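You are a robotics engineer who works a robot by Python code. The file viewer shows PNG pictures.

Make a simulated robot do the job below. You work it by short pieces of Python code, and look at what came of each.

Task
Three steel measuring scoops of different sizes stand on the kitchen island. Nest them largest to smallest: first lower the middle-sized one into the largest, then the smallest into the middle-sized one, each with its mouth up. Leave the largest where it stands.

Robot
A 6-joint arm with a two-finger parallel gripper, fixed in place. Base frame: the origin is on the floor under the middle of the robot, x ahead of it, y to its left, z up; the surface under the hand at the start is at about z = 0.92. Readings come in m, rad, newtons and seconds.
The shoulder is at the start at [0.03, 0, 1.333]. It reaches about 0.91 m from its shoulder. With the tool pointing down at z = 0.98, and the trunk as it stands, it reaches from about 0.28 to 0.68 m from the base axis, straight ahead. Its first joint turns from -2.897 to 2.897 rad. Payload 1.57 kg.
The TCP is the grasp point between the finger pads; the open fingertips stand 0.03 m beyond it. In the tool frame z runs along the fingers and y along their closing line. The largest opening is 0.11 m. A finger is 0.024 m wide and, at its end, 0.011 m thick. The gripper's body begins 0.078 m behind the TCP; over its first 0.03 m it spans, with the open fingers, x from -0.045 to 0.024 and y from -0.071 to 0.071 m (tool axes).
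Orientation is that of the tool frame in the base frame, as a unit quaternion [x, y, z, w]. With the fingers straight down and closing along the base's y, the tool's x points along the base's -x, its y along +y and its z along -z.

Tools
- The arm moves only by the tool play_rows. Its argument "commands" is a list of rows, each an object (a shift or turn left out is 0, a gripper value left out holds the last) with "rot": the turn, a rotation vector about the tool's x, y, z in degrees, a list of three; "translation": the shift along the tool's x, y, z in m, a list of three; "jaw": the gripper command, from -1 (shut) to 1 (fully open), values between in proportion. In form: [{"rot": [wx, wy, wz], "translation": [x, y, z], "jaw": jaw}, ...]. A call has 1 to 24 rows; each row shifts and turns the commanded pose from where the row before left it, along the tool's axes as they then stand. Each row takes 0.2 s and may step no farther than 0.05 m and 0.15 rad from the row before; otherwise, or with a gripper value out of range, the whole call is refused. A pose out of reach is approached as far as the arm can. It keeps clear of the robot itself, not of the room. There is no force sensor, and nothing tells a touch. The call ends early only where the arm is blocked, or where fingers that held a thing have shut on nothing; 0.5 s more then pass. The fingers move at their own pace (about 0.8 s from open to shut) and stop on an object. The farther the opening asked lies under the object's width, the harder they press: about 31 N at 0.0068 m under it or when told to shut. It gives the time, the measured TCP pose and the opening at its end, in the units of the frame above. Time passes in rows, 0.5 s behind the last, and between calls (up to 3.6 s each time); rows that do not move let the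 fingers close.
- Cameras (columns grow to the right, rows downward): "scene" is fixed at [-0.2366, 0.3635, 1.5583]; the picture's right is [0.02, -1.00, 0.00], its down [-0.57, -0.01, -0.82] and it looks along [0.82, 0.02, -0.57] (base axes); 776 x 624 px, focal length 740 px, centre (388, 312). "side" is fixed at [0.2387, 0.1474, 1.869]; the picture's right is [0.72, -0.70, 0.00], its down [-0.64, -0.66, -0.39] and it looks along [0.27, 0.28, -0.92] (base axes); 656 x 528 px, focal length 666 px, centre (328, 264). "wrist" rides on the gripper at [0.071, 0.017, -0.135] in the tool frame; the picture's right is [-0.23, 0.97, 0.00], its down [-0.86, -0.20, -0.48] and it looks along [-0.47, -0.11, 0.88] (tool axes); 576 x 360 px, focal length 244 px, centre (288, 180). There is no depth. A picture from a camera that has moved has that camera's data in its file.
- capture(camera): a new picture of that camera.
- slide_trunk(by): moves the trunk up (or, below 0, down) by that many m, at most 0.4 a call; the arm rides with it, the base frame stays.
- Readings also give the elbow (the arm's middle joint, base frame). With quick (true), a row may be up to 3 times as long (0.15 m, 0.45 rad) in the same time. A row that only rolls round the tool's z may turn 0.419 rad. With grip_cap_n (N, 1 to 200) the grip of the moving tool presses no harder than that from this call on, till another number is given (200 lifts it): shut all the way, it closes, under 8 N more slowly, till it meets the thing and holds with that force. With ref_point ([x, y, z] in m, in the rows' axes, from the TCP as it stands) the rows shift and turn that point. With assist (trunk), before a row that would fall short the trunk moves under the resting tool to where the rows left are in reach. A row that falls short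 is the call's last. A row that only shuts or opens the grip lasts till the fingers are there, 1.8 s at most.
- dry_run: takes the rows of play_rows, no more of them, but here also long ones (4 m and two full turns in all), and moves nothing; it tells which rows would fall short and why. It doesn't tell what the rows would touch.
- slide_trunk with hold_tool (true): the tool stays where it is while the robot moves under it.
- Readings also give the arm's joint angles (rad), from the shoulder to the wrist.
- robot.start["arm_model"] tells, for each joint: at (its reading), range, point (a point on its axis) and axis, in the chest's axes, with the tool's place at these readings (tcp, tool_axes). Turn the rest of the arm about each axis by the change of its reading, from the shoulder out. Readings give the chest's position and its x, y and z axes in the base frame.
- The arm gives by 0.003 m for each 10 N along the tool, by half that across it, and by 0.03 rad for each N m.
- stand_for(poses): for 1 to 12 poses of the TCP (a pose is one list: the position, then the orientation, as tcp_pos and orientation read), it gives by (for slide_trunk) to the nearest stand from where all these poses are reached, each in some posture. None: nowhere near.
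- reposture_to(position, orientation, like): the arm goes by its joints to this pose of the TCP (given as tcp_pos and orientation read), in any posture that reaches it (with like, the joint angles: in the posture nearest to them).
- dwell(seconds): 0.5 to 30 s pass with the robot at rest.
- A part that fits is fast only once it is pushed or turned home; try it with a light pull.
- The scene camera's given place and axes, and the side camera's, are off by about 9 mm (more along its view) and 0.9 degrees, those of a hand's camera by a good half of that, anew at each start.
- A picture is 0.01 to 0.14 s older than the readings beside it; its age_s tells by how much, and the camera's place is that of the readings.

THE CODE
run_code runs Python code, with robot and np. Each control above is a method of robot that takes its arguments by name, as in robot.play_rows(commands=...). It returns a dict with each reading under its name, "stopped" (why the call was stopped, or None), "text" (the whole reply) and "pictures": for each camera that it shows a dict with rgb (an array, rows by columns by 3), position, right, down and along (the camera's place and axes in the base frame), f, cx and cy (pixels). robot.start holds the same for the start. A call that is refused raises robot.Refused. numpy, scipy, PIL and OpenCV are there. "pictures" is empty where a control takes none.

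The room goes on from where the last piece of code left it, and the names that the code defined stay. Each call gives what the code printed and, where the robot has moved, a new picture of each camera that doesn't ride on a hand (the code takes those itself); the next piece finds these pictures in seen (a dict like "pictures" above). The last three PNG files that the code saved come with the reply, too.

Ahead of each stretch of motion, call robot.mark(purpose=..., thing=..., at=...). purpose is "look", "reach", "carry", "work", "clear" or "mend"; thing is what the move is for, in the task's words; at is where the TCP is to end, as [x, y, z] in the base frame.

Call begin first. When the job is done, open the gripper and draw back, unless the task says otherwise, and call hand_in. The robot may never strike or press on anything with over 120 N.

Request:
begin()

```text
The code runs in /workdir/runs/start0.
clock: 0.0
tcp_pos: [0.5358, 0.0607, 1.2193]
orientation: [0.001, 1.0, -0.001, 0.0]
grip_width: 0.1101
joint angles: [-0.12, 0.586, 0.0, 1.538, -0.328, 1.194, -0.208]
elbow: [0.2494, 0.0277, 1.5982]
trunk travel left (down, up): [-0.326, 0.264]
chest position: [0.0003, -0.0004, 1.3328]
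chest axes: [[1.0, 0.0004, 0.0], [-0.0004, 1.0, 0.0], [0.0, 0.0, 1.0]]
at 0 s; pictures: scene, side
```

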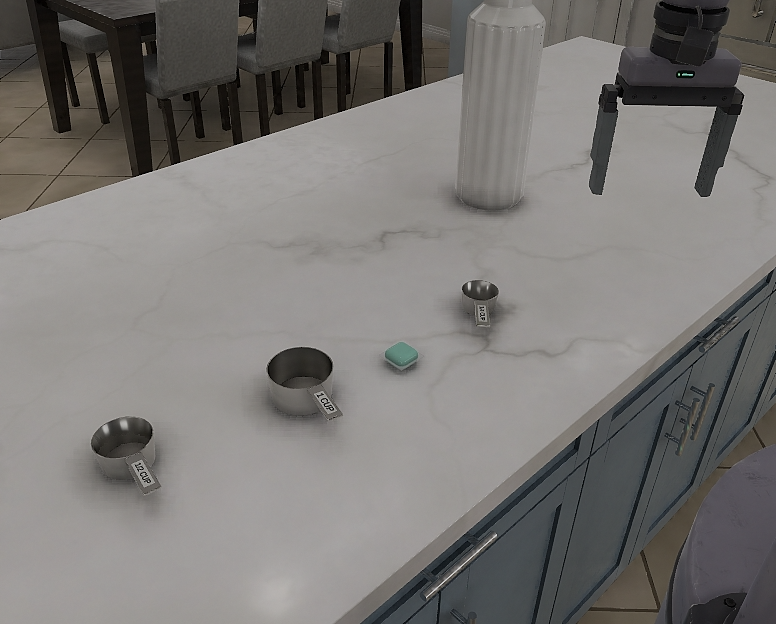

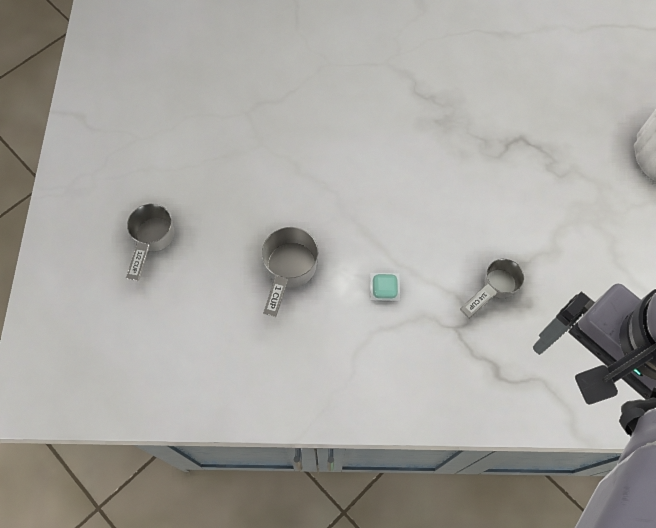

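```python
import numpy as np, cv2
from PIL import Image
S=robot.start
print({k:v for k,v in S.items() if k not in('pictures',)})
for k,p in S['pictures'].items():
    print(k,{a:b for a,b in p.items() if a!='rgb'})
w=robot.capture(camera='wrist')
print(w['text'])
pw=w['pictures']['wrist']
print({a:b for a,b in pw.items() if a!='rgb'})
Image.fromarray(pw['rgb']).save('w0.png')
def crop(p,box,s=6):
    return Image.fromarray(p['rgb']).crop(box).resize(((box[2]-box[0])*s,(box[3]-box[1])*s),Image.BICUBIC)
sc=S['pictures']['scene']; sd=S['pictures']['side']
im=Image.new('RGB',(1800,600))
for i,b in enumerate([(80,405,180,505),(255,335,355,435),(430,255,530,355)]): im.paste(crop(sc,b),(600*i,0))
im.save('sc.png')
im=Image.new('RGB',(1800,600))
for i,b in enumerate([(100,190,200,290),(240,220,340,320),(440,240,540,340)]): im.paste(crop(sd,b),(600*i,0))
im.save('sd.png')
```

```text
{'stopped': None, 'text': 'clock: 0.0\ntcp_pos: [0.5358, 0.0607, 1.2193]\norientation: [0.001, 1.0, -0.001, 0.0]\ngrip_width: 0.1101\njoint angles: [-0.12, 0.586, 0.0, 1.538, -0.328, 1.194, -0.208]\nelbow: [0.2494, 0.0277, 1.5982]\ntrunk travel left (down, up): [-0.326, 0.264]\nchest position: [0.0003, -0.0004, 1.3328]\nchest axes: [[1.0, 0.0004, 0.0], [-0.0004, 1.0, 0.0], [0.0, 0.0, 1.0]]', 'clock': 0.0, 'tcp_pos': [0.5358, 0.0607, 1.2193], 'orientation': [0.001, 1.0, -0.001, 0.0], 'grip_width': 0.1101, 'joint angles': [-0.12, 0.586, 0.0, 1.538, -0.328, 1.194, -0.208], 'elbow': [0.2494, 0.0277, 1.5982], 'trunk travel left (down, up)': [-0.326, 0.264], 'chest position': [0.0003, -0.0004, 1.3328], 'chest axes': [[1.0, 0.0004, 0.0], [-0.0004, 1.0, 0.0], [0.0, 0.0, 1.0]], 'arm_model': {'at': [-0.11973, 0.58678, 0.0, 1.53851, -0.32725, 1.19328, -0.20787], 'range': [[-2.86234, 2.86234], [-1.46608, 2.05949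], [0.0, 0.0], [0.03491, 2.56563], [-2.86234, 2.86234], [-2.86234, 2.86234], [-3.00197, 3.00197]], 'point': [[0.03, 0.0, -0.1619], [0.03, 0.0, 0.0], [0.0866, 0.0068, 0.0857], [0.2488, 0.0263, 0.2656], [0.3535, 0.0389, 0.2433], [0.5353, 0.0608, 0.1299], [0.5353, 0.0608, 0.0599]], 'axis': [[0.0, 0.0, -1.0], [-0.1194, 0.9928, 0.0], [0.0, 0.0, 0.0], [-0.1194, 0.9928, 0.0], [0.8441, 0.1015, -0.5264], [0.1788, 0.8474, -0.5], [0.0002, 0.0002, -1.0]], 'slides': [False, False, False, False, False, False, False], 'tcp': [0.5354, 0.0608, -0.1131], 'tool_axes': [[-1.0, -0.0001, -0.0002], [-0.0001, 1.0, 0.0002], [0.0002, 0.0002, -1.0]]}}
scene {'position': array([-0.2366,  0.3635,  1.5583]), 'right': array([ 0.0244, -0.9997,  0.    ]), 'down': array([-0.568 , -0.0138, -0.8229]), 'along': array([ 0.8227,  0.0201, -0.5681]), 'f': 739.7, 'cx': 388.0, 'cy': 312.0, 'age_s': 0.039}
wrist {'position': array([0.4645, 0.0782, 1.3551]), 'right': array([ 2.269e-01,  9.740e-01, -3.000e-04]), 'down': array([ 0.8544, -0.1989,  0.4799]), 'along': array([ 0.4674, -0.1091, -0.8773]), 'f': 244.2, 'cx': 288.0, 'cy': 180.0, 'age_s': 0.046}
side {'position': array([0.2387, 0.1474, 1.869 ]), 'right': array([ 0.7186, -0.6954,  0.    ]), 'down': array([-0.6391, -0.6605, -0.394 ]), 'along': array([ 0.274 ,  0.2832, -0.9191]), 'f': 665.7, 'cx': 328.0, 'cy': 264.0, 'age_s': 0.029}
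taken
{'position': array([0.4645, 0.0782, 1.3551]), 'right': array([ 2.269e-01,  9.740e-01, -3.000e-04]), 'down': array([ 0.8544, -0.1989,  0.4799]), 'along': array([ 0.4674, -0.1091, -0.8773]), 'f': 244.2, 'cx': 288.0, 'cy': 180.0, 'age_s': 0.046}
at 0 s; pictures: w0.png, sc.png, sd.png
```

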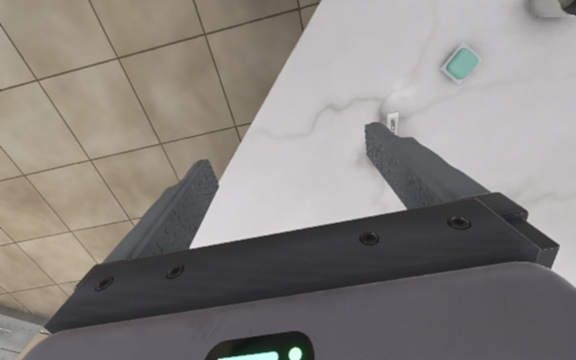

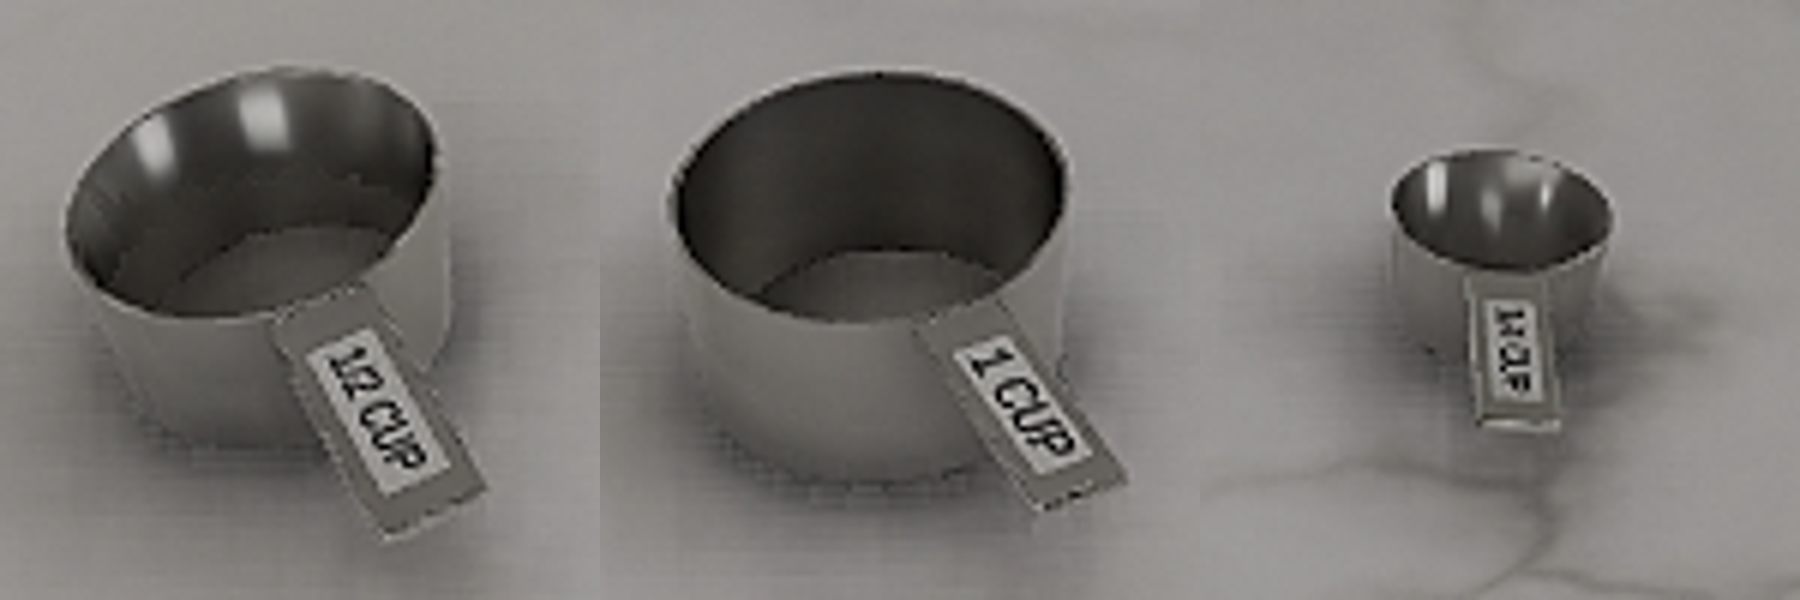

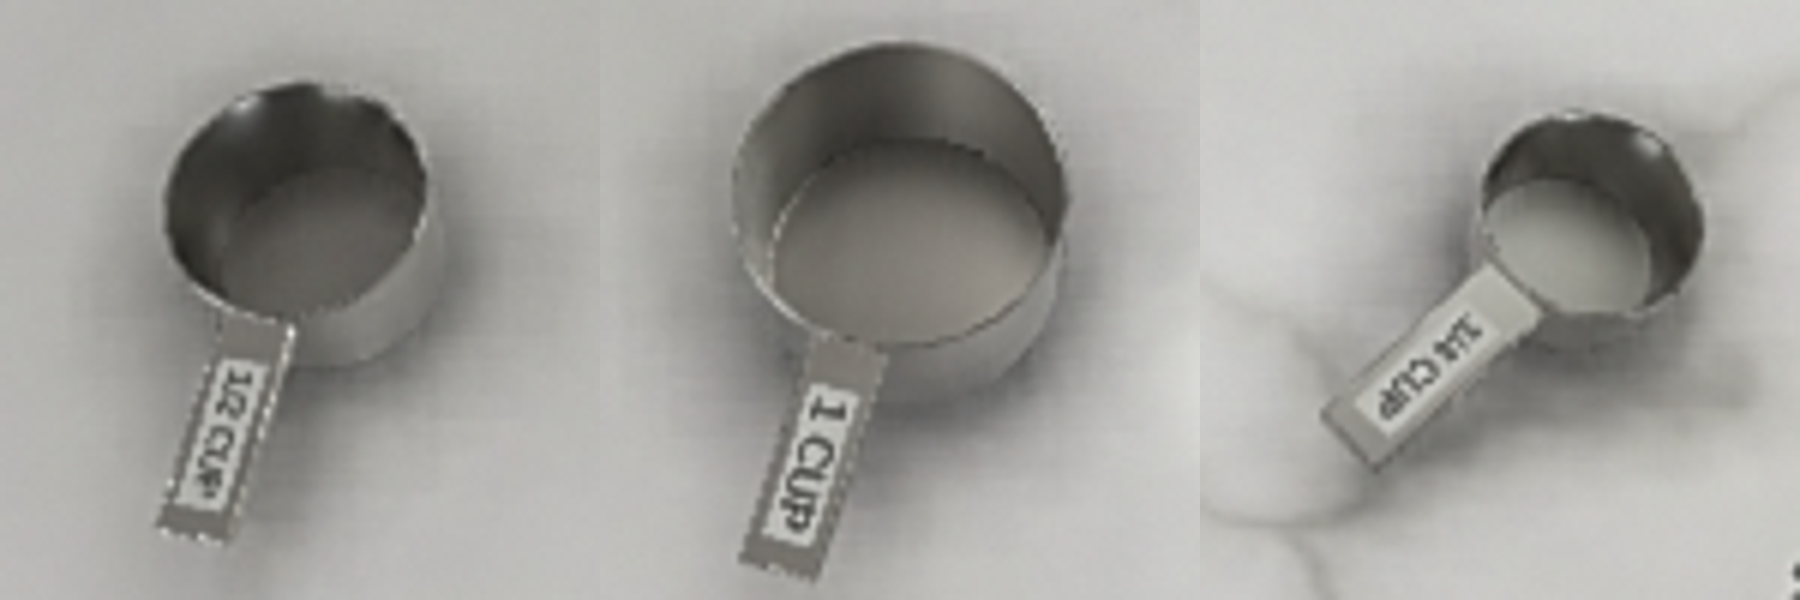

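```python
from scipy.spatial.transform import Rotation as Rot
from scipy.optimize import least_squares
np.set_printoptions(precision=4,suppress=True)
def ray(p,uv):
    d=p['along']+p['right']*(uv[0]-p['cx'])/p['f']+p['down']*(uv[1]-p['cy'])/p['f']
    return np.array(p['position']),d/np.linalg.norm(d)
def proj(p,X):
    d=np.asarray(X)-p['position']; z=d@p['along']
    return np.stack([p['cx']+p['f']*(d@p['right'])/z,p['cy']+p['f']*(d@p['down'])/z],-1)
def onz(p,uv,z):
    o,d=ray(p,uv); return o+d*(z-o[2])/d[2]
def tri(*obs):
    A=np.zeros((3,3));b=np.zeros(3)
    for p,uv in obs:
        o,d=ray(p,uv);M=np.eye(3)-np.outer(d,d);A+=M;b+=M@o
    X=np.linalg.solve(A,b)
    return X,[np.round(proj(p,X)-uv,1) for p,uv in obs]
def c(box,i,pts): return [np.array([box[0]+(x-600*i)/6,box[1]+y/6]) for x,y in pts]
H_sc={'m':c((80,405),0,[(272,322),(362,285),(385,541),(487,490),(252,194)]),
'l':c((255,335),1,[(912,325),(1000,300),(1040,512),(1128,482),(869,196)]),
's':c((430,255),2,[(1465,278),(1547,280),(1478,428),(1560,430),(1501,211)])}
H_sd={'m':c((100,190),0,[(222,312),(297,325),(157,528),(228,545),(296,202)]),
'l':c((240,220),1,[(812,333),(890,352),(740,562),(820,582),(899,194)]),
's':c((440,240),2,[(1490,260),(1545,312),(1320,415),(1375,470),(1592,213)])}
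for k in 'mls':
    for a,b in zip(H_sc[k],H_sd[k]): print(k,*tri((sc,a),(sd,b)))
print('green',tri((sc,(401.5,353)),(sd,(385,286)),(pw,(462,63))))
im=Image.new('RGB',(1600,800))
im.paste(crop(sc,(570,30,770,230),4),(0,0)); im.paste(crop(sd,(496,260,656,420),5),(800,0)); im.save('g.png')
T=np.array(S['tcp_pos'])
for s in (1,-1):
  for yy in (0.055,0.066):
    X=T+[0,s*yy,-0.03]; print(proj(sc,X),proj(sd,X),proj(pw,X))
```

```text
m [0.328  0.6577 0.9662] [array([5.7, 2.4]), array([-2.8, -3.6])]
m [0.3397 0.6443 0.9635] [array([6.4, 2.7]), array([-3.1, -4.1])]
m [0.281  0.6241 0.962 ] [array([5.7, 2.3]), array([-2.6, -3.5])]
m [0.2908 0.608  0.9642] [array([6.2, 2.5]), array([-2.9, -3.9])]
m [0.3604 0.6708 0.9656] [array([6.5, 2.7]), array([-3.2, -4.1])]
l [0.4397 0.471  0.9734] [array([5.5, 2.3]), array([-2.6, -4.2])]
l [0.4505 0.4546 0.9713] [array([5.3, 2.2]), array([-2.5, -4.1])]
l [0.3886 0.4405 0.9709] [array([5.9, 2.4]), array([-2.7, -4.5])]
l [0.3993 0.4243 0.9691] [array([6. , 2.4]), array([-2.7, -4.6])]
l [0.4801 0.4841 0.9734] [array([5.7, 2.4]), array([-2.8, -4.4])]
s [0.6629 0.251  0.9548] [array([5.9, 2. ]), array([-3.1, -5.3])]
s [0.6614 0.2319 0.9558] [array([5.4, 1.8]), array([-2.9, -5. ])]
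s [0.6028 0.2528 0.9532] [array([5.7, 1.9]), array([-2.9, -5.1])]
s [0.6015 0.234  0.954 ] [array([5.6, 1.9]), array([-2.9, -5. ])]
s [0.689  0.2408 0.9576] [array([5.5, 1.8]), array([-3., -5.])]
green (array([0.5555, 0.3526, 0.9318]), [array([8.7, 7.3]), array([-0.8, -1.3]), array([9.2, 2.5])])
[622.7138 196.0806] [552.9176 358.4044] [361.743  143.5044]
[612.9722 195.9775] [544.6451 351.0775] [377.3338 140.1723]
[720.4134 197.1148] [639.8992 435.4438] [216.8593 174.469 ]
[730.2117 197.2186] [649.047 443.546] [203.3889 177.3479]
at 0 s; pictures: g.png
```

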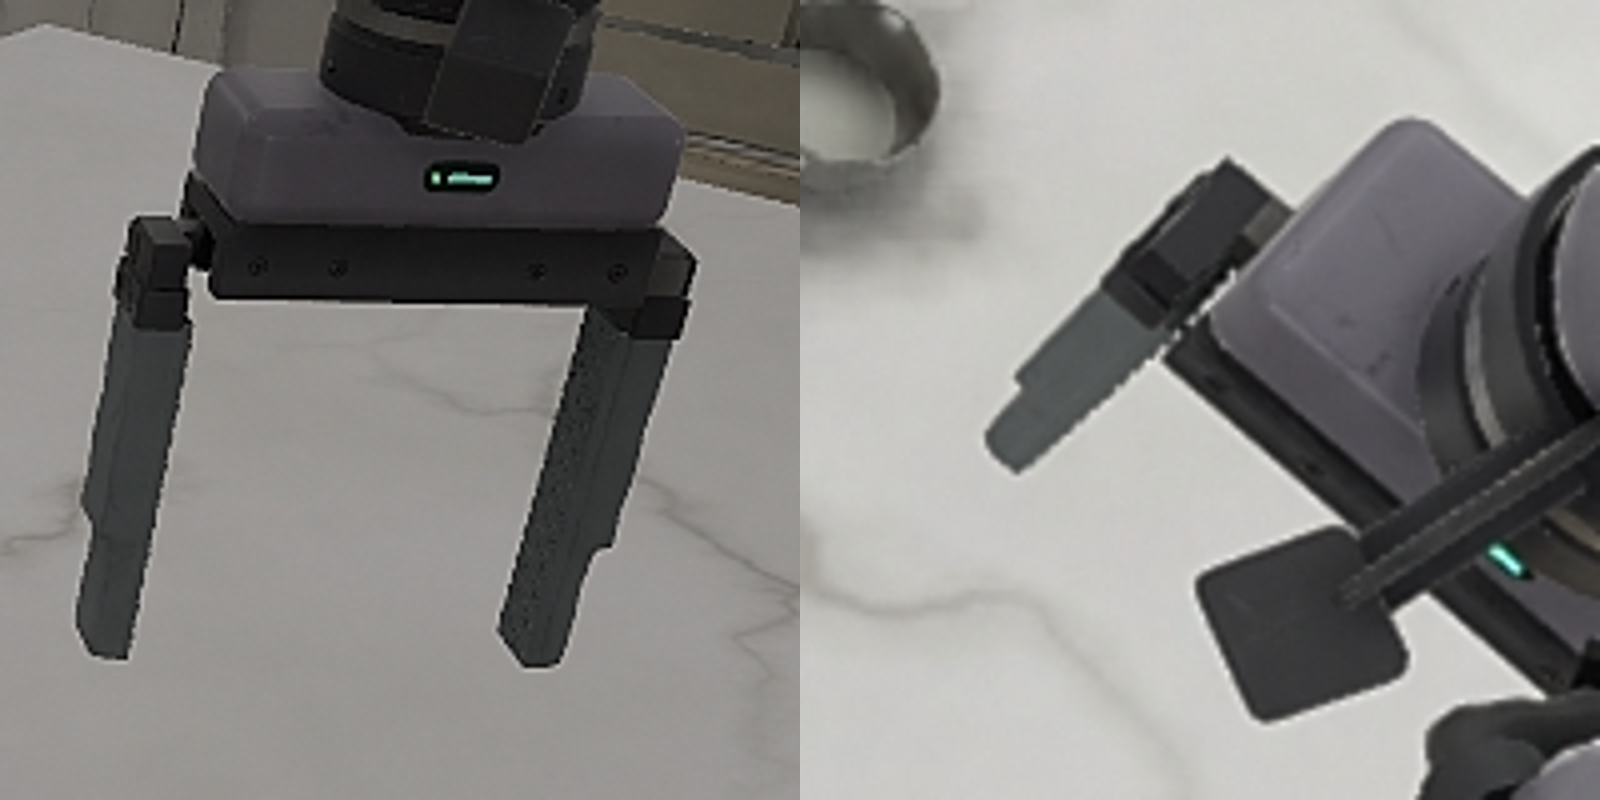

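```python
def ortho(p,z,x0,x1,y0,y1,res):
    xs=np.arange(x1,x0,-res); ys=np.arange(y1,y0,-res)
    X,Y=np.meshgrid(xs,ys,indexing='ij')
    P=np.stack([X,Y,np.full_like(X,z)],-1)
    uv=proj(p,P).astype(np.float32)-0.5
    uv[((P-p['position'])@p['along'])<0]=-10
    return cv2.remap(p['rgb'],uv[...,0],uv[...,1],cv2.INTER_CUBIC)
def enh(a):
    g=a.astype(np.float32).mean(2); m=(g>1).astype(np.float32)
    b=cv2.medianBlur(g.astype(np.uint8),61).astype(np.float32)
    return np.clip(150+ (g-b)/(b+10)*700,0,255).astype(np.uint8)
for n,p in (('sc',sc),('sd',sd),('w',pw)):
    Image.fromarray(enh(ortho(p,0.92,0.2,1.2,-0.2,0.8,0.001))).save(f'o_{n}.png')
def Rtool(head,tilt=0):
    # tool x at heading (deg); tilt>0 lowers the -x (cup) side
    h=np.radians(head); x=np.array([np.cos(h),np.sin(h),0]); z=np.array([0,0,-1.]); y=np.cross(z,x)
    return Rot.from_matrix(np.c_[x,y,z])*Rot.from_rotvec([0,np.radians(tilt),0])
print(Rtool(180,7).apply([-1,0,0]))
poses=[[0.31,0.625,0.985,*Rtool(216).as_quat()],[0.31,0.625,1.08,*Rtool(216).as_quat()],[0.465,0.415,0.99,*Rtool(258,7).as_quat()],[0.63,0.23,0.975,*Rtool(178).as_quat()],[0.42,0.49,0.99,*Rtool(163,9).as_quat()]]
print(robot.stand_for(poses=[[float(v) for v in p] for p in poses]))
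print(onz(sd,(0,441),.92),onz(sd,(620,450),.92),onz(sc,(490,200),.92))
```

```text
[ 0.9925 -0.     -0.1219]
{'stopped': None, 'text': 'by: None', 'by': None, 'pictures': {}}
[0.007  0.5647 0.92  ] [ 0.6173 -0.0429  0.92  ] [1.0761 0.197  0.92  ]
at 0 s; pictures: scene, side, o_sc.png, o_sd.png, o_w.png
```

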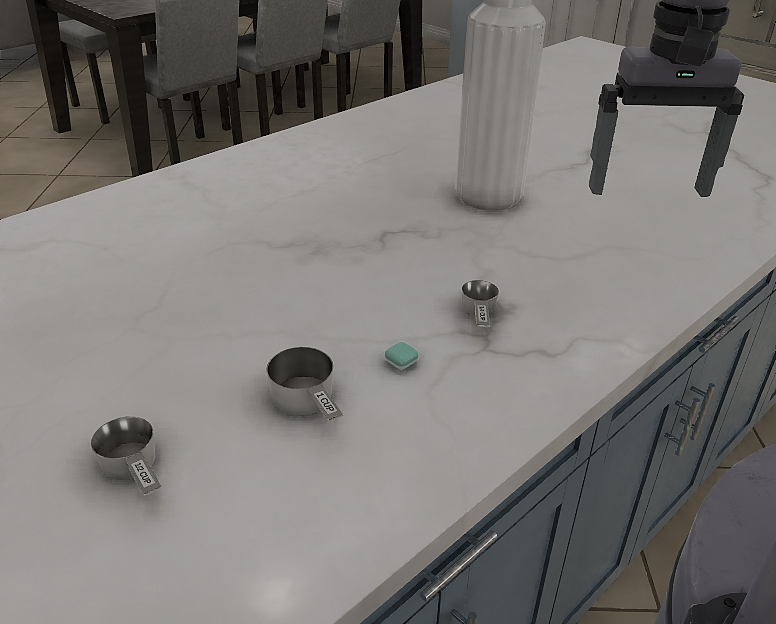

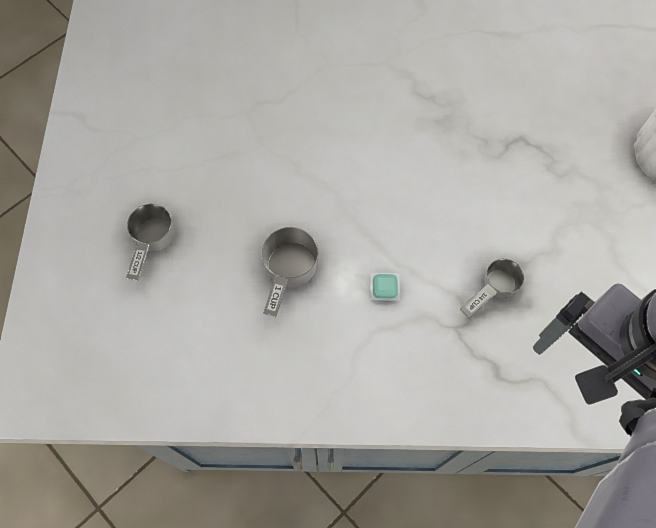

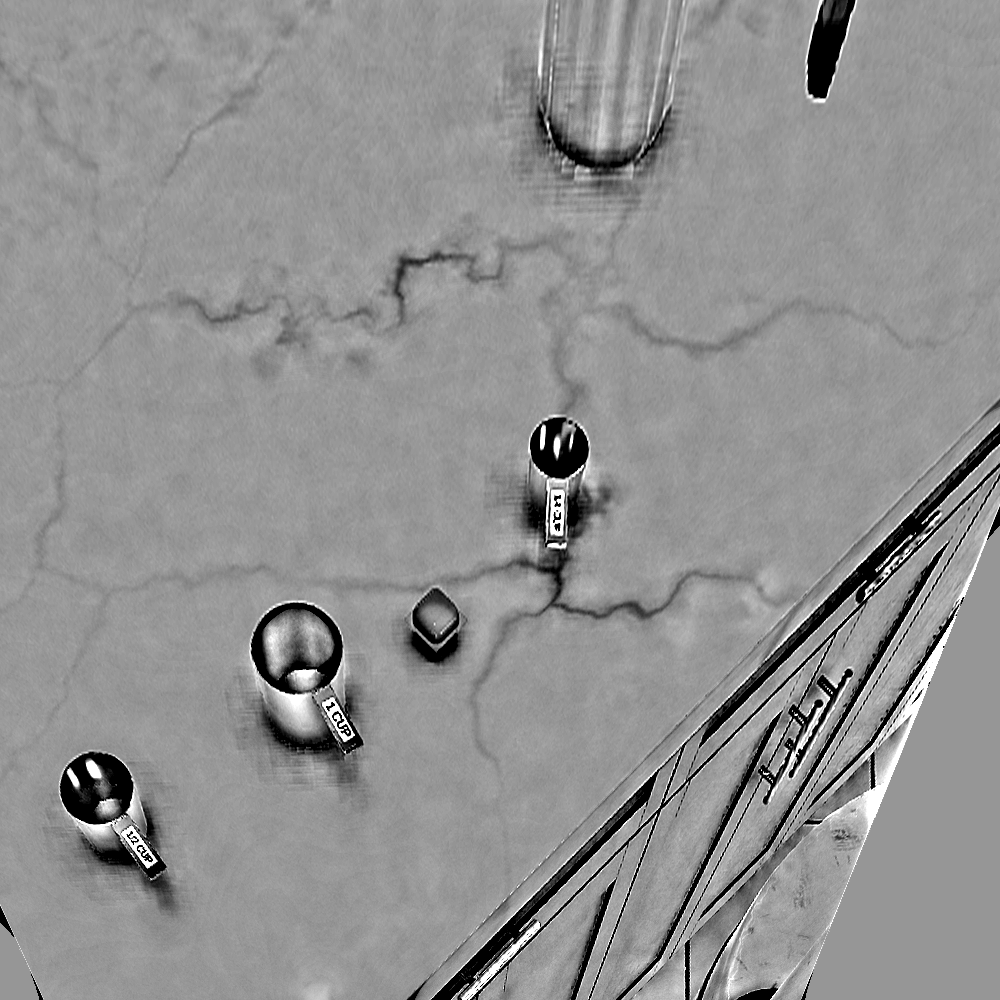

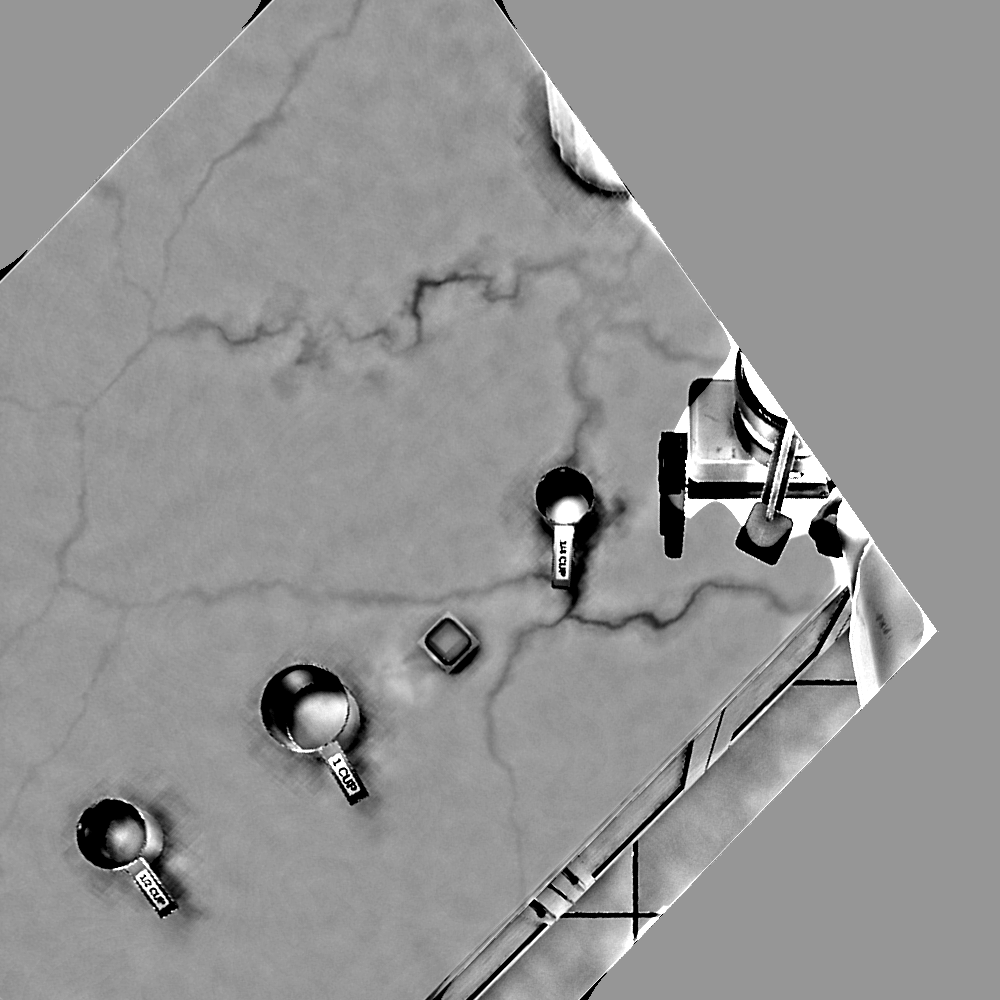

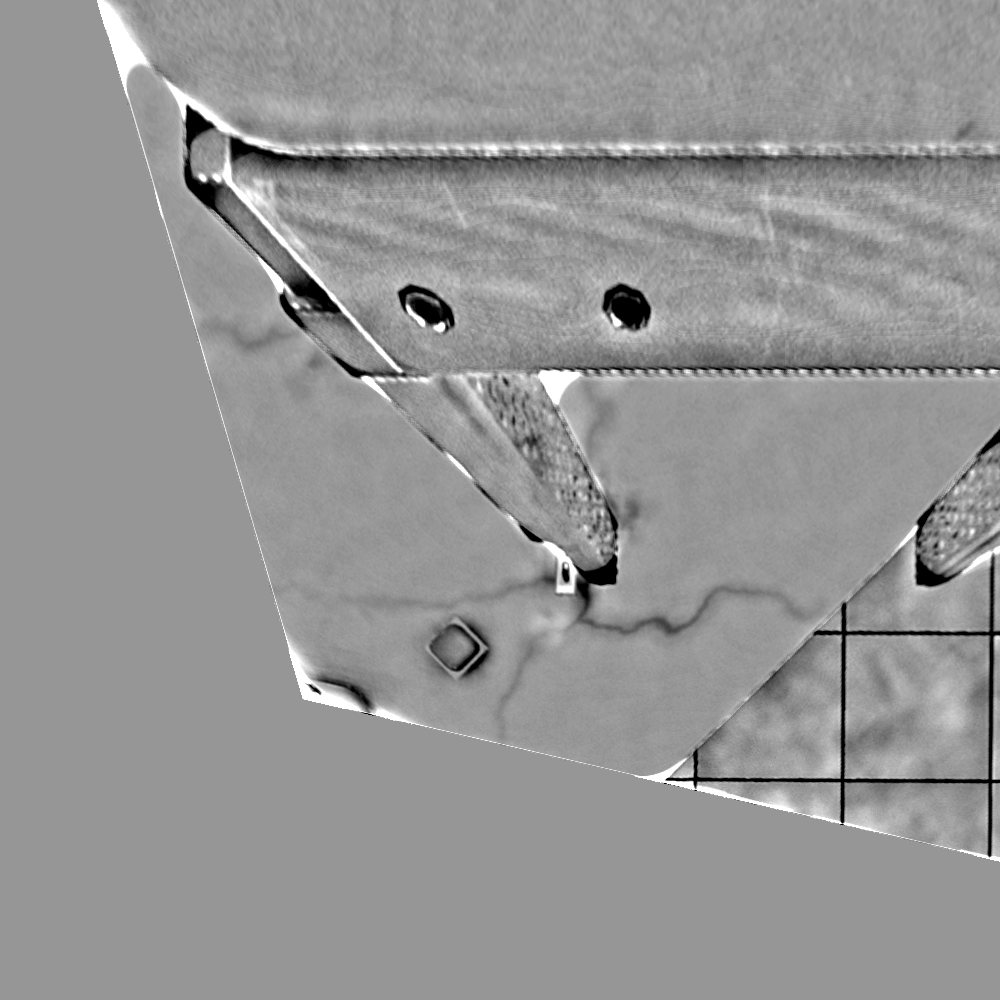

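```python
for p in poses: print(np.round(p[:3],3),robot.stand_for(poses=[[float(v) for v in p]])['by'])
for t in (-5,-8,-12):
  for z in (0.985,1.07):
    print(t,z,robot.stand_for(poses=[[0.30,0.615,z,*map(float,Rtool(216,t).as_quat())]])['by'])
Image.fromarray(pw['rgb']).crop((140,90,460,260)).resize((1600,850),Image.BICUBIC).save('wz.png')
```

```text
[0.31  0.625 0.985] None
[0.31  0.625 1.08 ] None
[0.465 0.415 0.99 ] -0.1
[0.63  0.23  0.975] None
[0.42 0.49 0.99] None
-5 0.985 None
-5 1.07 None
-8 0.985 None
-8 1.07 None
-12 0.985 -0.1
-12 1.07 0.0
at 0 s; pictures: scene, side, wz.png
```

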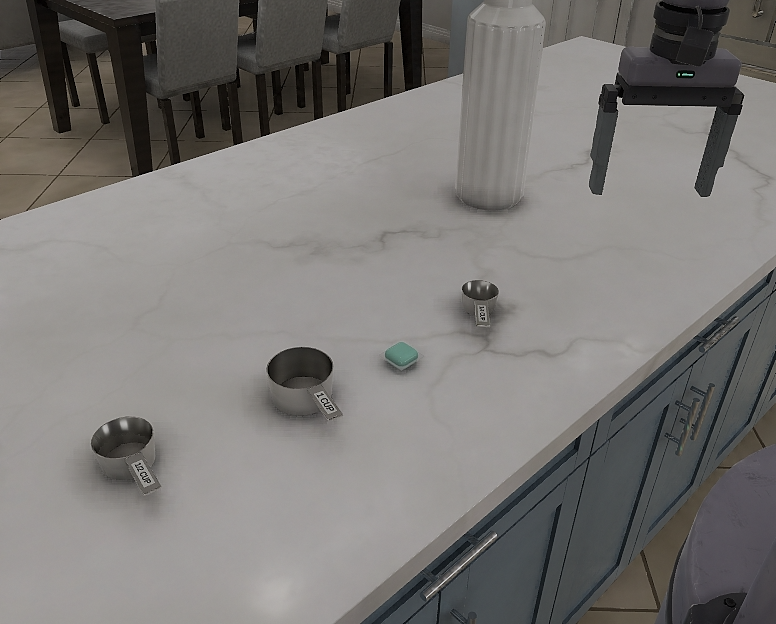

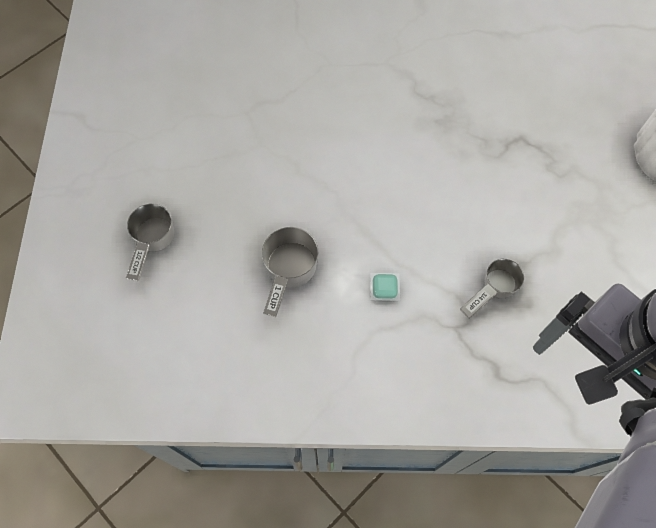

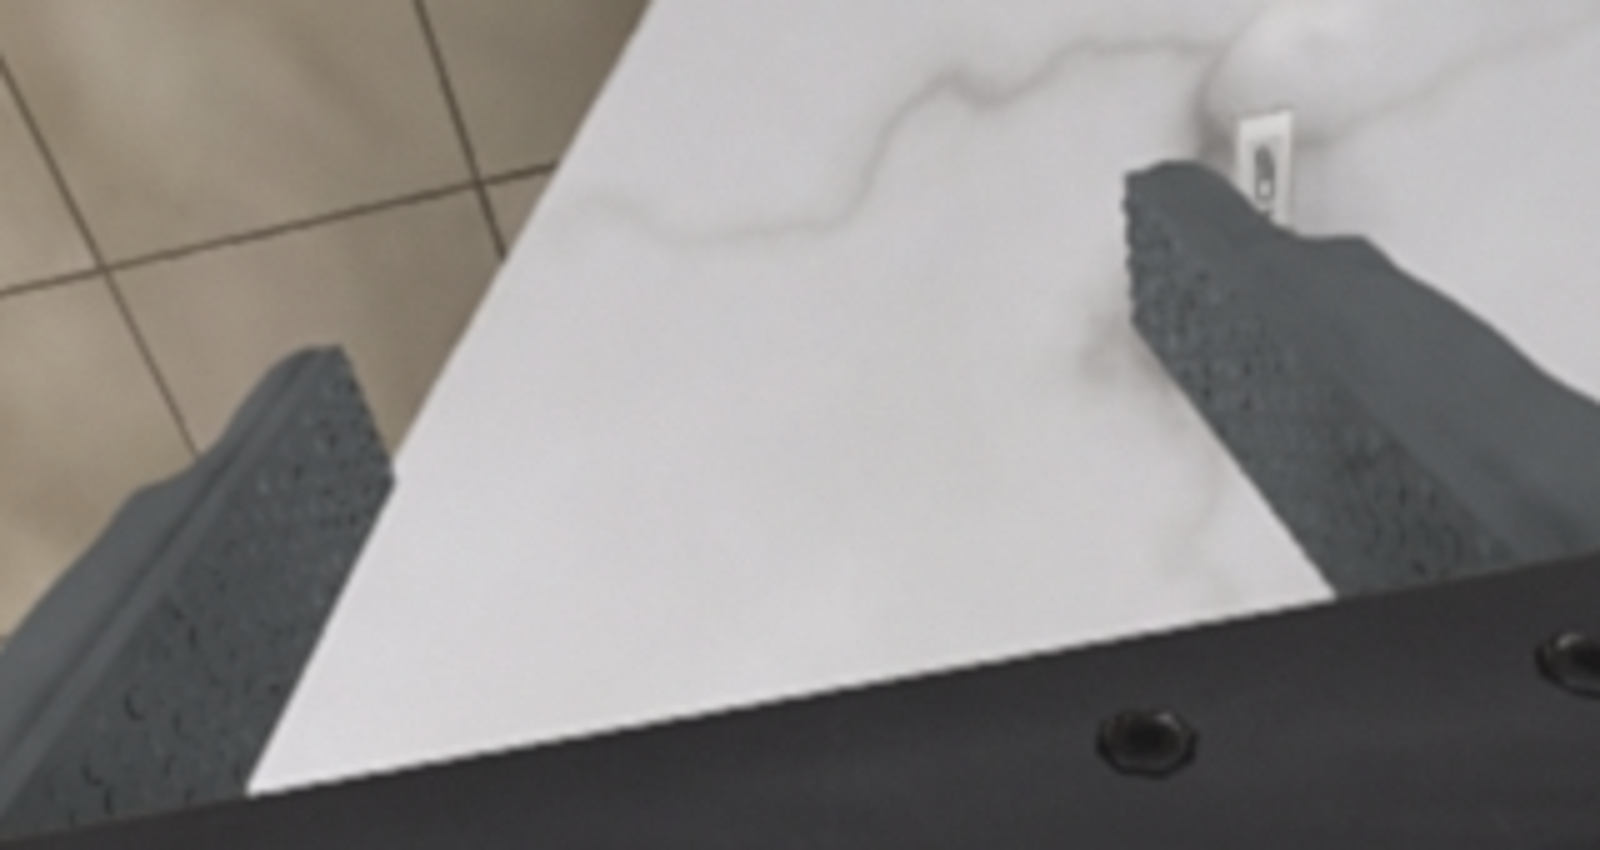

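```python
def Rc(p): return np.c_[p['right'],p['down'],p['along']]
def corr(p,d):
    R0=Rot.from_matrix(Rc(p)).as_matrix(); R=R0@Rot.from_rotvec(d[3:]).as_matrix()
    q=dict(p); q['position']=p['position']+R0@d[:3]; q['right'],q['down'],q['along']=R.T; return q
def o2uv(p,c,r): return proj(p,np.array([1.2-r*.001,0.8-c*.001,0.92]))
pics={'sc':sc,'sd':sd,'w0':pw}
camof=lambda n: {'sc':0,'sd':1}.get(n[:2],2)
# table points from the orthophotos
tp=[{'sc':(403,263),'sd':(420,284)},{'sc':(497,277),'sd':(513,297)},{'sc':(215,321),'sd':(236,342)},{'sc':(40,567),'sd':(62,581)},{'sc':(62,383),'sd':(83,408)},
{'sc':(647,615),'sd':(660,625),'w0':(671,631)},{'sc':(556,604),'sd':(571,616),'w0':(582,621)},{'sc':(478,750),'sd':(494,760)},{'sc':(631,606),'sd':(644,616),'w0':(655,622)},{'sc':(195,132),'sd':(214,164)},{'sc':(606,494),'sd':(620,507),'w0':(632,510)}]
tpts=[{k:o2uv(pics[k],*v) for k,v in d.items()} for d in tp]
fpts=[]
for k in 'mls':
    for a,b in zip(H_sc[k],H_sd[k]): fpts.append({'sc':a,'sd':b})
fpts[12]['w0']=np.array([140+1293/5,90+110/5]); fpts[13]['w0']=np.array([140+1237/5,90+121/5])
R0=Rot.from_quat(S['orientation'])
kn=[('w0',T+R0.apply([0.011,-.055,.03]),(208.4,159.2),1.5),('w0',T+R0.apply([-0.011,-.055,.03]),(219.2,186.4),1.5),('w0',T+R0.apply([0.011,.055,.03]),(365,125),1.5),('w0',T+R0.apply([-0.011,.055,.03]),(366.4,154.4),1.5),
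('sc',T+R0.apply([0.011,.055,.03]),(570+129/4,30+659/4),1),('sc',T+R0.apply([0.011,-.055,.03]),(570+524/4,30+667/4),1),('sc',T+R0.apply([-0.011,-.055,.03]),(570+499/4,30+632/4),1),
('sd',T+R0.apply([0.011,.055,.03]),(496+218/5,260+474/5),1)]
def BA(tpts,fpts,kn,x0=None):
    def res(x):
        D=x[:18].reshape(3,6); zt=x[18]
        P={n:corr(p,D[camof(n)]) for n,p in pics.items()}
        r=[D[0,:3]/.008,D[0,3:]/.012,D[1,:3]/.008,D[1,3:]/.012,D[2,:3]/.004,D[2,3:]/.008,[(zt-.92)/.003]]
        for o in tpts:
            X=np.mean([onz(P[n],uv,zt) for n,uv in o.items()],0)
            for n,uv in o.items(): r.append((proj(P[n],X)-uv)/0.7)
        for o in fpts:
            X,_=tri(*[(P[n],uv) for n,uv in o.items()])
            for n,uv in o.items(): r.append((proj(P[n],X)-uv)/0.6)
        for n,X,uv,s in kn: r.append((proj(P[n],X)-uv)/s)
        return np.concatenate(r)
    if x0 is None: x0=np.r_[np.zeros(18),.92]
    s=least_squares(res,x0,x_scale=0.01,loss='soft_l1')
    return s.x,s
xb,s=BA(tpts,fpts,kn)
D=xb[:18].reshape(3,6); print(D,xb[18],s.cost,s.fun[-16:])
P={n:corr(p,D[camof(n)]) for n,p in pics.items()}
F=np.array([tri(*[(P[n],uv) for n,uv in o.items()])[0] for o in fpts]).reshape(3,5,3)
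print(F)
for f in F:
    d=f[2:4].mean(0)-f[4]; print(np.degrees(np.arctan2(d[1],d[0]))%360,np.linalg.norm(d),np.linalg.norm(f[:2].mean(0)-f[4]),np.linalg.norm(f[0]-f[1]),np.linalg.norm(f[2]-f[3]))
AM=S['arm_model']; idx=[0,1,3,4,5,6]
def fk(q):
    R=np.eye(3);t=np.zeros(3)
    for i in idx:
        a=np.array(AM['axis'][i]);p=np.array(AM['point'][i])
        Ri=Rot.from_rotvec(a/np.linalg.norm(a)*(q[i]-AM['at'][i])).as_matrix()
        t=t+R@(p-Ri@p);R=R@Ri
    return R@np.array(AM['tcp'])+t,Rot.from_matrix(R@np.array(AM['tool_axes']).T)
def ik(p,R,cz,q0):
    def r(x):
        q=np.zeros(7);q[idx]=x;a,b=fk(q);return np.r_[a+[0,0,cz]-p,0.2*(b*R.inv()).as_rotvec()]
    rg=np.array(AM['range'])[idx]
    s=least_squares(r,np.array(q0)[idx],bounds=(rg[:,0],rg[:,1]));q=np.zeros(7);q[idx]=s.x;return q,np.linalg.norm(s.fun)
for cz in (1.333,1.23):
  for t in (-15,-20,-25):
    print(cz,t)
    for p,h,dt in (([.295,.61,.98],216,0),([.46,.40,.99],259,7),([.41,.49,.99],163,7),([.62,.22,.97],178,0)):
        print('  ',*ik(np.array(p),Rtool(h,t+dt),cz,AM['at']))
```

```text
[[ 0.0122 -0.0019  0.0017 -0.0103  0.0156 -0.0016]
 [ 0.0033  0.0097  0.0002  0.0005  0.0058  0.0056]
 [-0.0009  0.0011  0.0072  0.0003  0.0027 -0.0002]] 0.9199508989447045 15.492143278996899 [ 0.1593  0.0978  0.2568 -0.6535 -0.6253  0.1263  0.0521  0.411   0.403
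  0.2643 -0.2767 -0.3684 -0.367  -0.2146  0.0392  0.5054]
[[[0.3297 0.6394 0.9603]
  [0.3412 0.6259 0.9576]
  [0.2825 0.6062 0.9567]
  [0.292  0.59   0.9589]
  [0.3623 0.6523 0.9594]]

 [[0.439  0.4516 0.9688]
  [0.4495 0.4352 0.9668]
  [0.3876 0.4216 0.9669]
  [0.3981 0.4053 0.9651]
  [0.4795 0.4644 0.9684]]

 [[0.6604 0.2298 0.9492]
  [0.6587 0.2107 0.9504]
  [0.6005 0.2319 0.9477]
  [0.5993 0.2133 0.9487]
  [0.6866 0.2194 0.9518]]]
215.82070531517118 0.0926057771468269 0.03328713006649117 0.017934705531726273 0.018896814959129347
210.43252220358008 0.1006185487566536 0.04108572357588179 0.019618161835492663 0.019453309838850078
177.87076156929584 0.08683196959661278 0.02712768230476595 0.019180444829266605 0.01867739941619113
1.333 -15
   [-1.2133  1.3172  0.      0.9275 -0.4355  0.8024  0.5361] 3.7836174838705006e-11
   [-0.7137  1.1289  0.      1.3018 -0.0303  0.704  -0.9666] 9.3301875958821e-09
   [-0.9633  1.2703  0.      0.9746 -0.4442  1.0065  1.1035] 2.9018835777626893e-08
   [-0.399   1.2174  0.      1.1992 -0.3773  0.5768  0.4765] 3.898658005225666e-09
1.333 -20
   [-1.2321  1.2745  0.      1.0496 -0.5416  0.6478  0.7312] 6.159850670026214e-10
   [-0.69    1.1003  0.      1.3881  0.1579  0.5754 -1.0928] 2.360768604874019e-10
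   [-0.9962  1.2579  0.      1.0169 -0.5545  0.9641  1.2357] 2.2222940222714327e-08
   [-0.4144  1.1878  0.      1.2995 -0.5335  0.4257  0.7183] 6.091998812276177e-13
1.333 -25
   [-1.2513  1.2464  0.      1.1483 -0.7297  0.5272  0.9899] 5.611817730324251e-10
   [-0.6655  1.0806  0.      1.4636  0.4142  0.4729 -1.3057] 2.131869917735054e-09
   [-1.0291  1.2534  0.      1.0489 -0.6771  0.9424  1.3694] 1.042233960674779e-12
   [-0.4303  1.1692  0.      1.3848 -0.8679  0.3126  1.1191] 9.932987083924067e-11
1.23 -15
   [-1.2133  1.1075  0.      1.019  -0.4481  0.9394  0.4598] 2.4211089874778427e-08
   [-0.7137  0.9219  0.      1.355  -0.1071  0.8837 -0.9837] 3.0406030298345283e-10
   [-0.9633  1.0706  0.      1.0418 -0.4769  1.164   1.0267] 2.6789761956319952e-09
   [-0.399   1.001   0.      1.2836 -0.3749  0.7283  0.3843] 1.141581935132199e-08
1.23 -20
   [-1.2321  1.0618  0.      1.139  -0.5201  0.7842  0.6214] 3.592655084327227e-14
   [-0.6901  0.8874  0.      1.4432  0.0436  0.7537 -1.0631] 5.483038107317846e-12
   [-0.9962  1.0558  0.      1.0863 -0.5714  1.1173  1.1409] 5.662160008135237e-09
   [-0.4144  0.9655  0.      1.3859 -0.4646  0.5733  0.5614] 9.339784404661671e-15
1.23 -25
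   [-1.2513  1.0287  0.      1.2404 -0.6479  0.6536  0.824 ] 5.27621255688614e-13
   [-0.6655  0.861   0.      1.5227  0.2312  0.6407 -1.1946] 9.511876094349683e-12
   [-1.0291  1.0478  0.      1.1231 -0.6772  1.0871  1.2575] 1.5384217720720493e-08
   [-0.4303  0.94    0.      1.4761 -0.6478  0.4397  0.8203] 1.2229539748133666e-12
at 0 s; pictures: none, as the robot has not moved
```

```python
from scipy.spatial.transform import Slerp
last=S
def pose(r=None):
    r=r or last; return np.array(r['tcp_pos']),Rot.from_quat(r['orientation'])
def jaw(w): return float(np.clip(2*w/0.11-1,-1,1))
def mkrows(p0,Ra,path):
    rows=[]
    for p,R,j in path:
        row={'translation':[float(v) for v in Ra.inv().apply(p-p0)],'rot':[float(v) for v in np.degrees((Ra.inv()*R).as_rotvec())]}
        if j is not None: row['jaw']=float(j)
        rows.append(row); p0,Ra=p,R
    return rows
def bez(pts,Ra,Rb,n,j=None,r0=0.,r1=1.):
    from math import comb
    pts=np.array(pts);m=len(pts)-1;u=np.linspace(0,1,400)
    C=sum(comb(m,i)*((1-u)**(m-i)*u**i)[:,None]*pts[i] for i in range(m+1))
    L=np.r_[0,np.cumsum(np.linalg.norm(np.diff(C,axis=0),axis=1))];L/=L[-1]
    k=np.arange(n)+.5; v=np.minimum(1,np.minimum(k+.3,n-k+.1)/2.5); ss=np.cumsum(v)/v.sum()
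    sl=Slerp([0,1],Rot.concatenate([Ra,Rb]));out=[]
    for s_ in ss:
        p=np.array([np.interp(s_,L,C[:,i]) for i in range(3)])
        jj=None if j is None else j(s_)
        out.append((p,sl(float(np.clip((s_-r0)/(r1-r0),0,1))),jj))
    return out
def go(path,frm=None,**kw):
    global last,cmd
    rows=mkrows(*(frm or pose()),path)
    last=robot.play_rows(commands=rows,**kw); cmd=path[-1][:2]
    p,R=pose(); print(last['text']); print('err',p-cmd[0],np.degrees((R*cmd[1].inv()).as_rotvec()))
def hd(a): return np.array([np.cos(np.radians(a)),np.sin(np.radians(a)),0])
Rm=Rtool(215.8,-15)
Gm=np.r_[F[0,4,:2],0.958]+0.068*hd(215.8)
pre=Gm-Rm.apply([0,0,0.018+0.045])
p0,Ra=pose()
path=bez([p0,pre+[0.01,-0.06,0.09],pre],Ra,Rm,18,j=lambda s_: jaw(0.05) if s_>0.5 else None,r1=0.95)
rows=mkrows(p0,Ra,path); print(max(np.linalg.norm(r['translation']) for r in rows))
dr=robot.dry_run(commands=rows); print(dr['text'])
```

```text
0.03981844259284265
every row is in reach
at 0 s; pictures: scene, side
```

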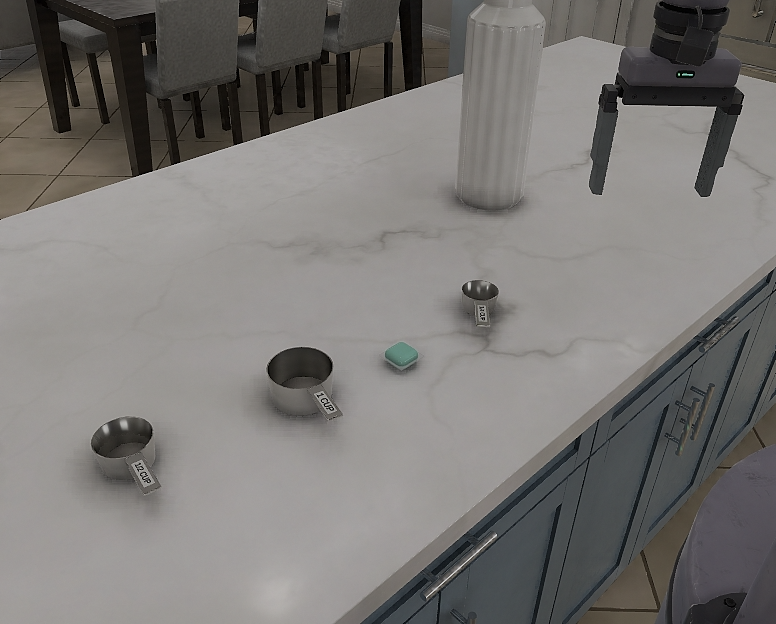

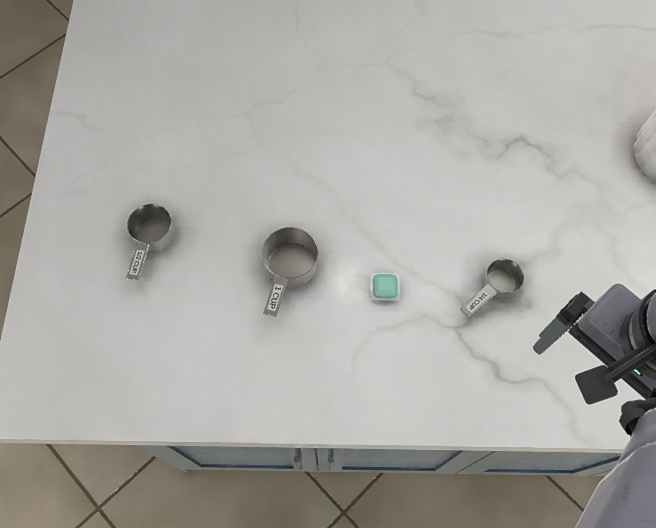

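```python
def cap(cam,n=1):
    ps=[robot.capture(camera=cam)['pictures'][cam] for _ in range(n)]
    p=dict(ps[-1]); p['rgb']=np.mean([q['rgb'] for q in ps],0).round().astype(np.uint8); return p
sc=cap('scene',3); sd=cap('side',3); pics['sc']=sc; pics['sd']=sd
robot.mark(purpose='reach',thing='middle-sized measuring scoop',at=[float(v) for v in Gm-Rm.apply([0,0,0.018])])
go(path)
pics['w1']=cap('wrist'); st1=last
Image.fromarray(pics['w1']['rgb']).resize((1728,1080),Image.BICUBIC).save('w1.png')
```

```text
clock: 4.0
tcp_pos: [0.2914, 0.6038, 1.0203]
orientation: [-0.307, 0.943, 0.039, 0.125]
grip_width: 0.0504
joint angles: [-1.215, 1.203, 0.0, 1.031, -0.438, 0.817, 0.529]
elbow: [0.1439, 0.3108, 1.423]
joints allow a turn about the tool's z of: [2.443, -3.491]
trunk travel left (down, up): [-0.326, 0.264]
chest position: [0.0004, -0.0003, 1.3328]
chest axes: [[1.0, 0.0, -0.0001], [0.0, 1.0, 0.0], [0.0001, 0.0, 1.0]]
err [-0.0026  0.0008  0.0014] [-0.1234 -0.1415  0.2419]
at 4 s; pictures: scene, side, w1.png
```

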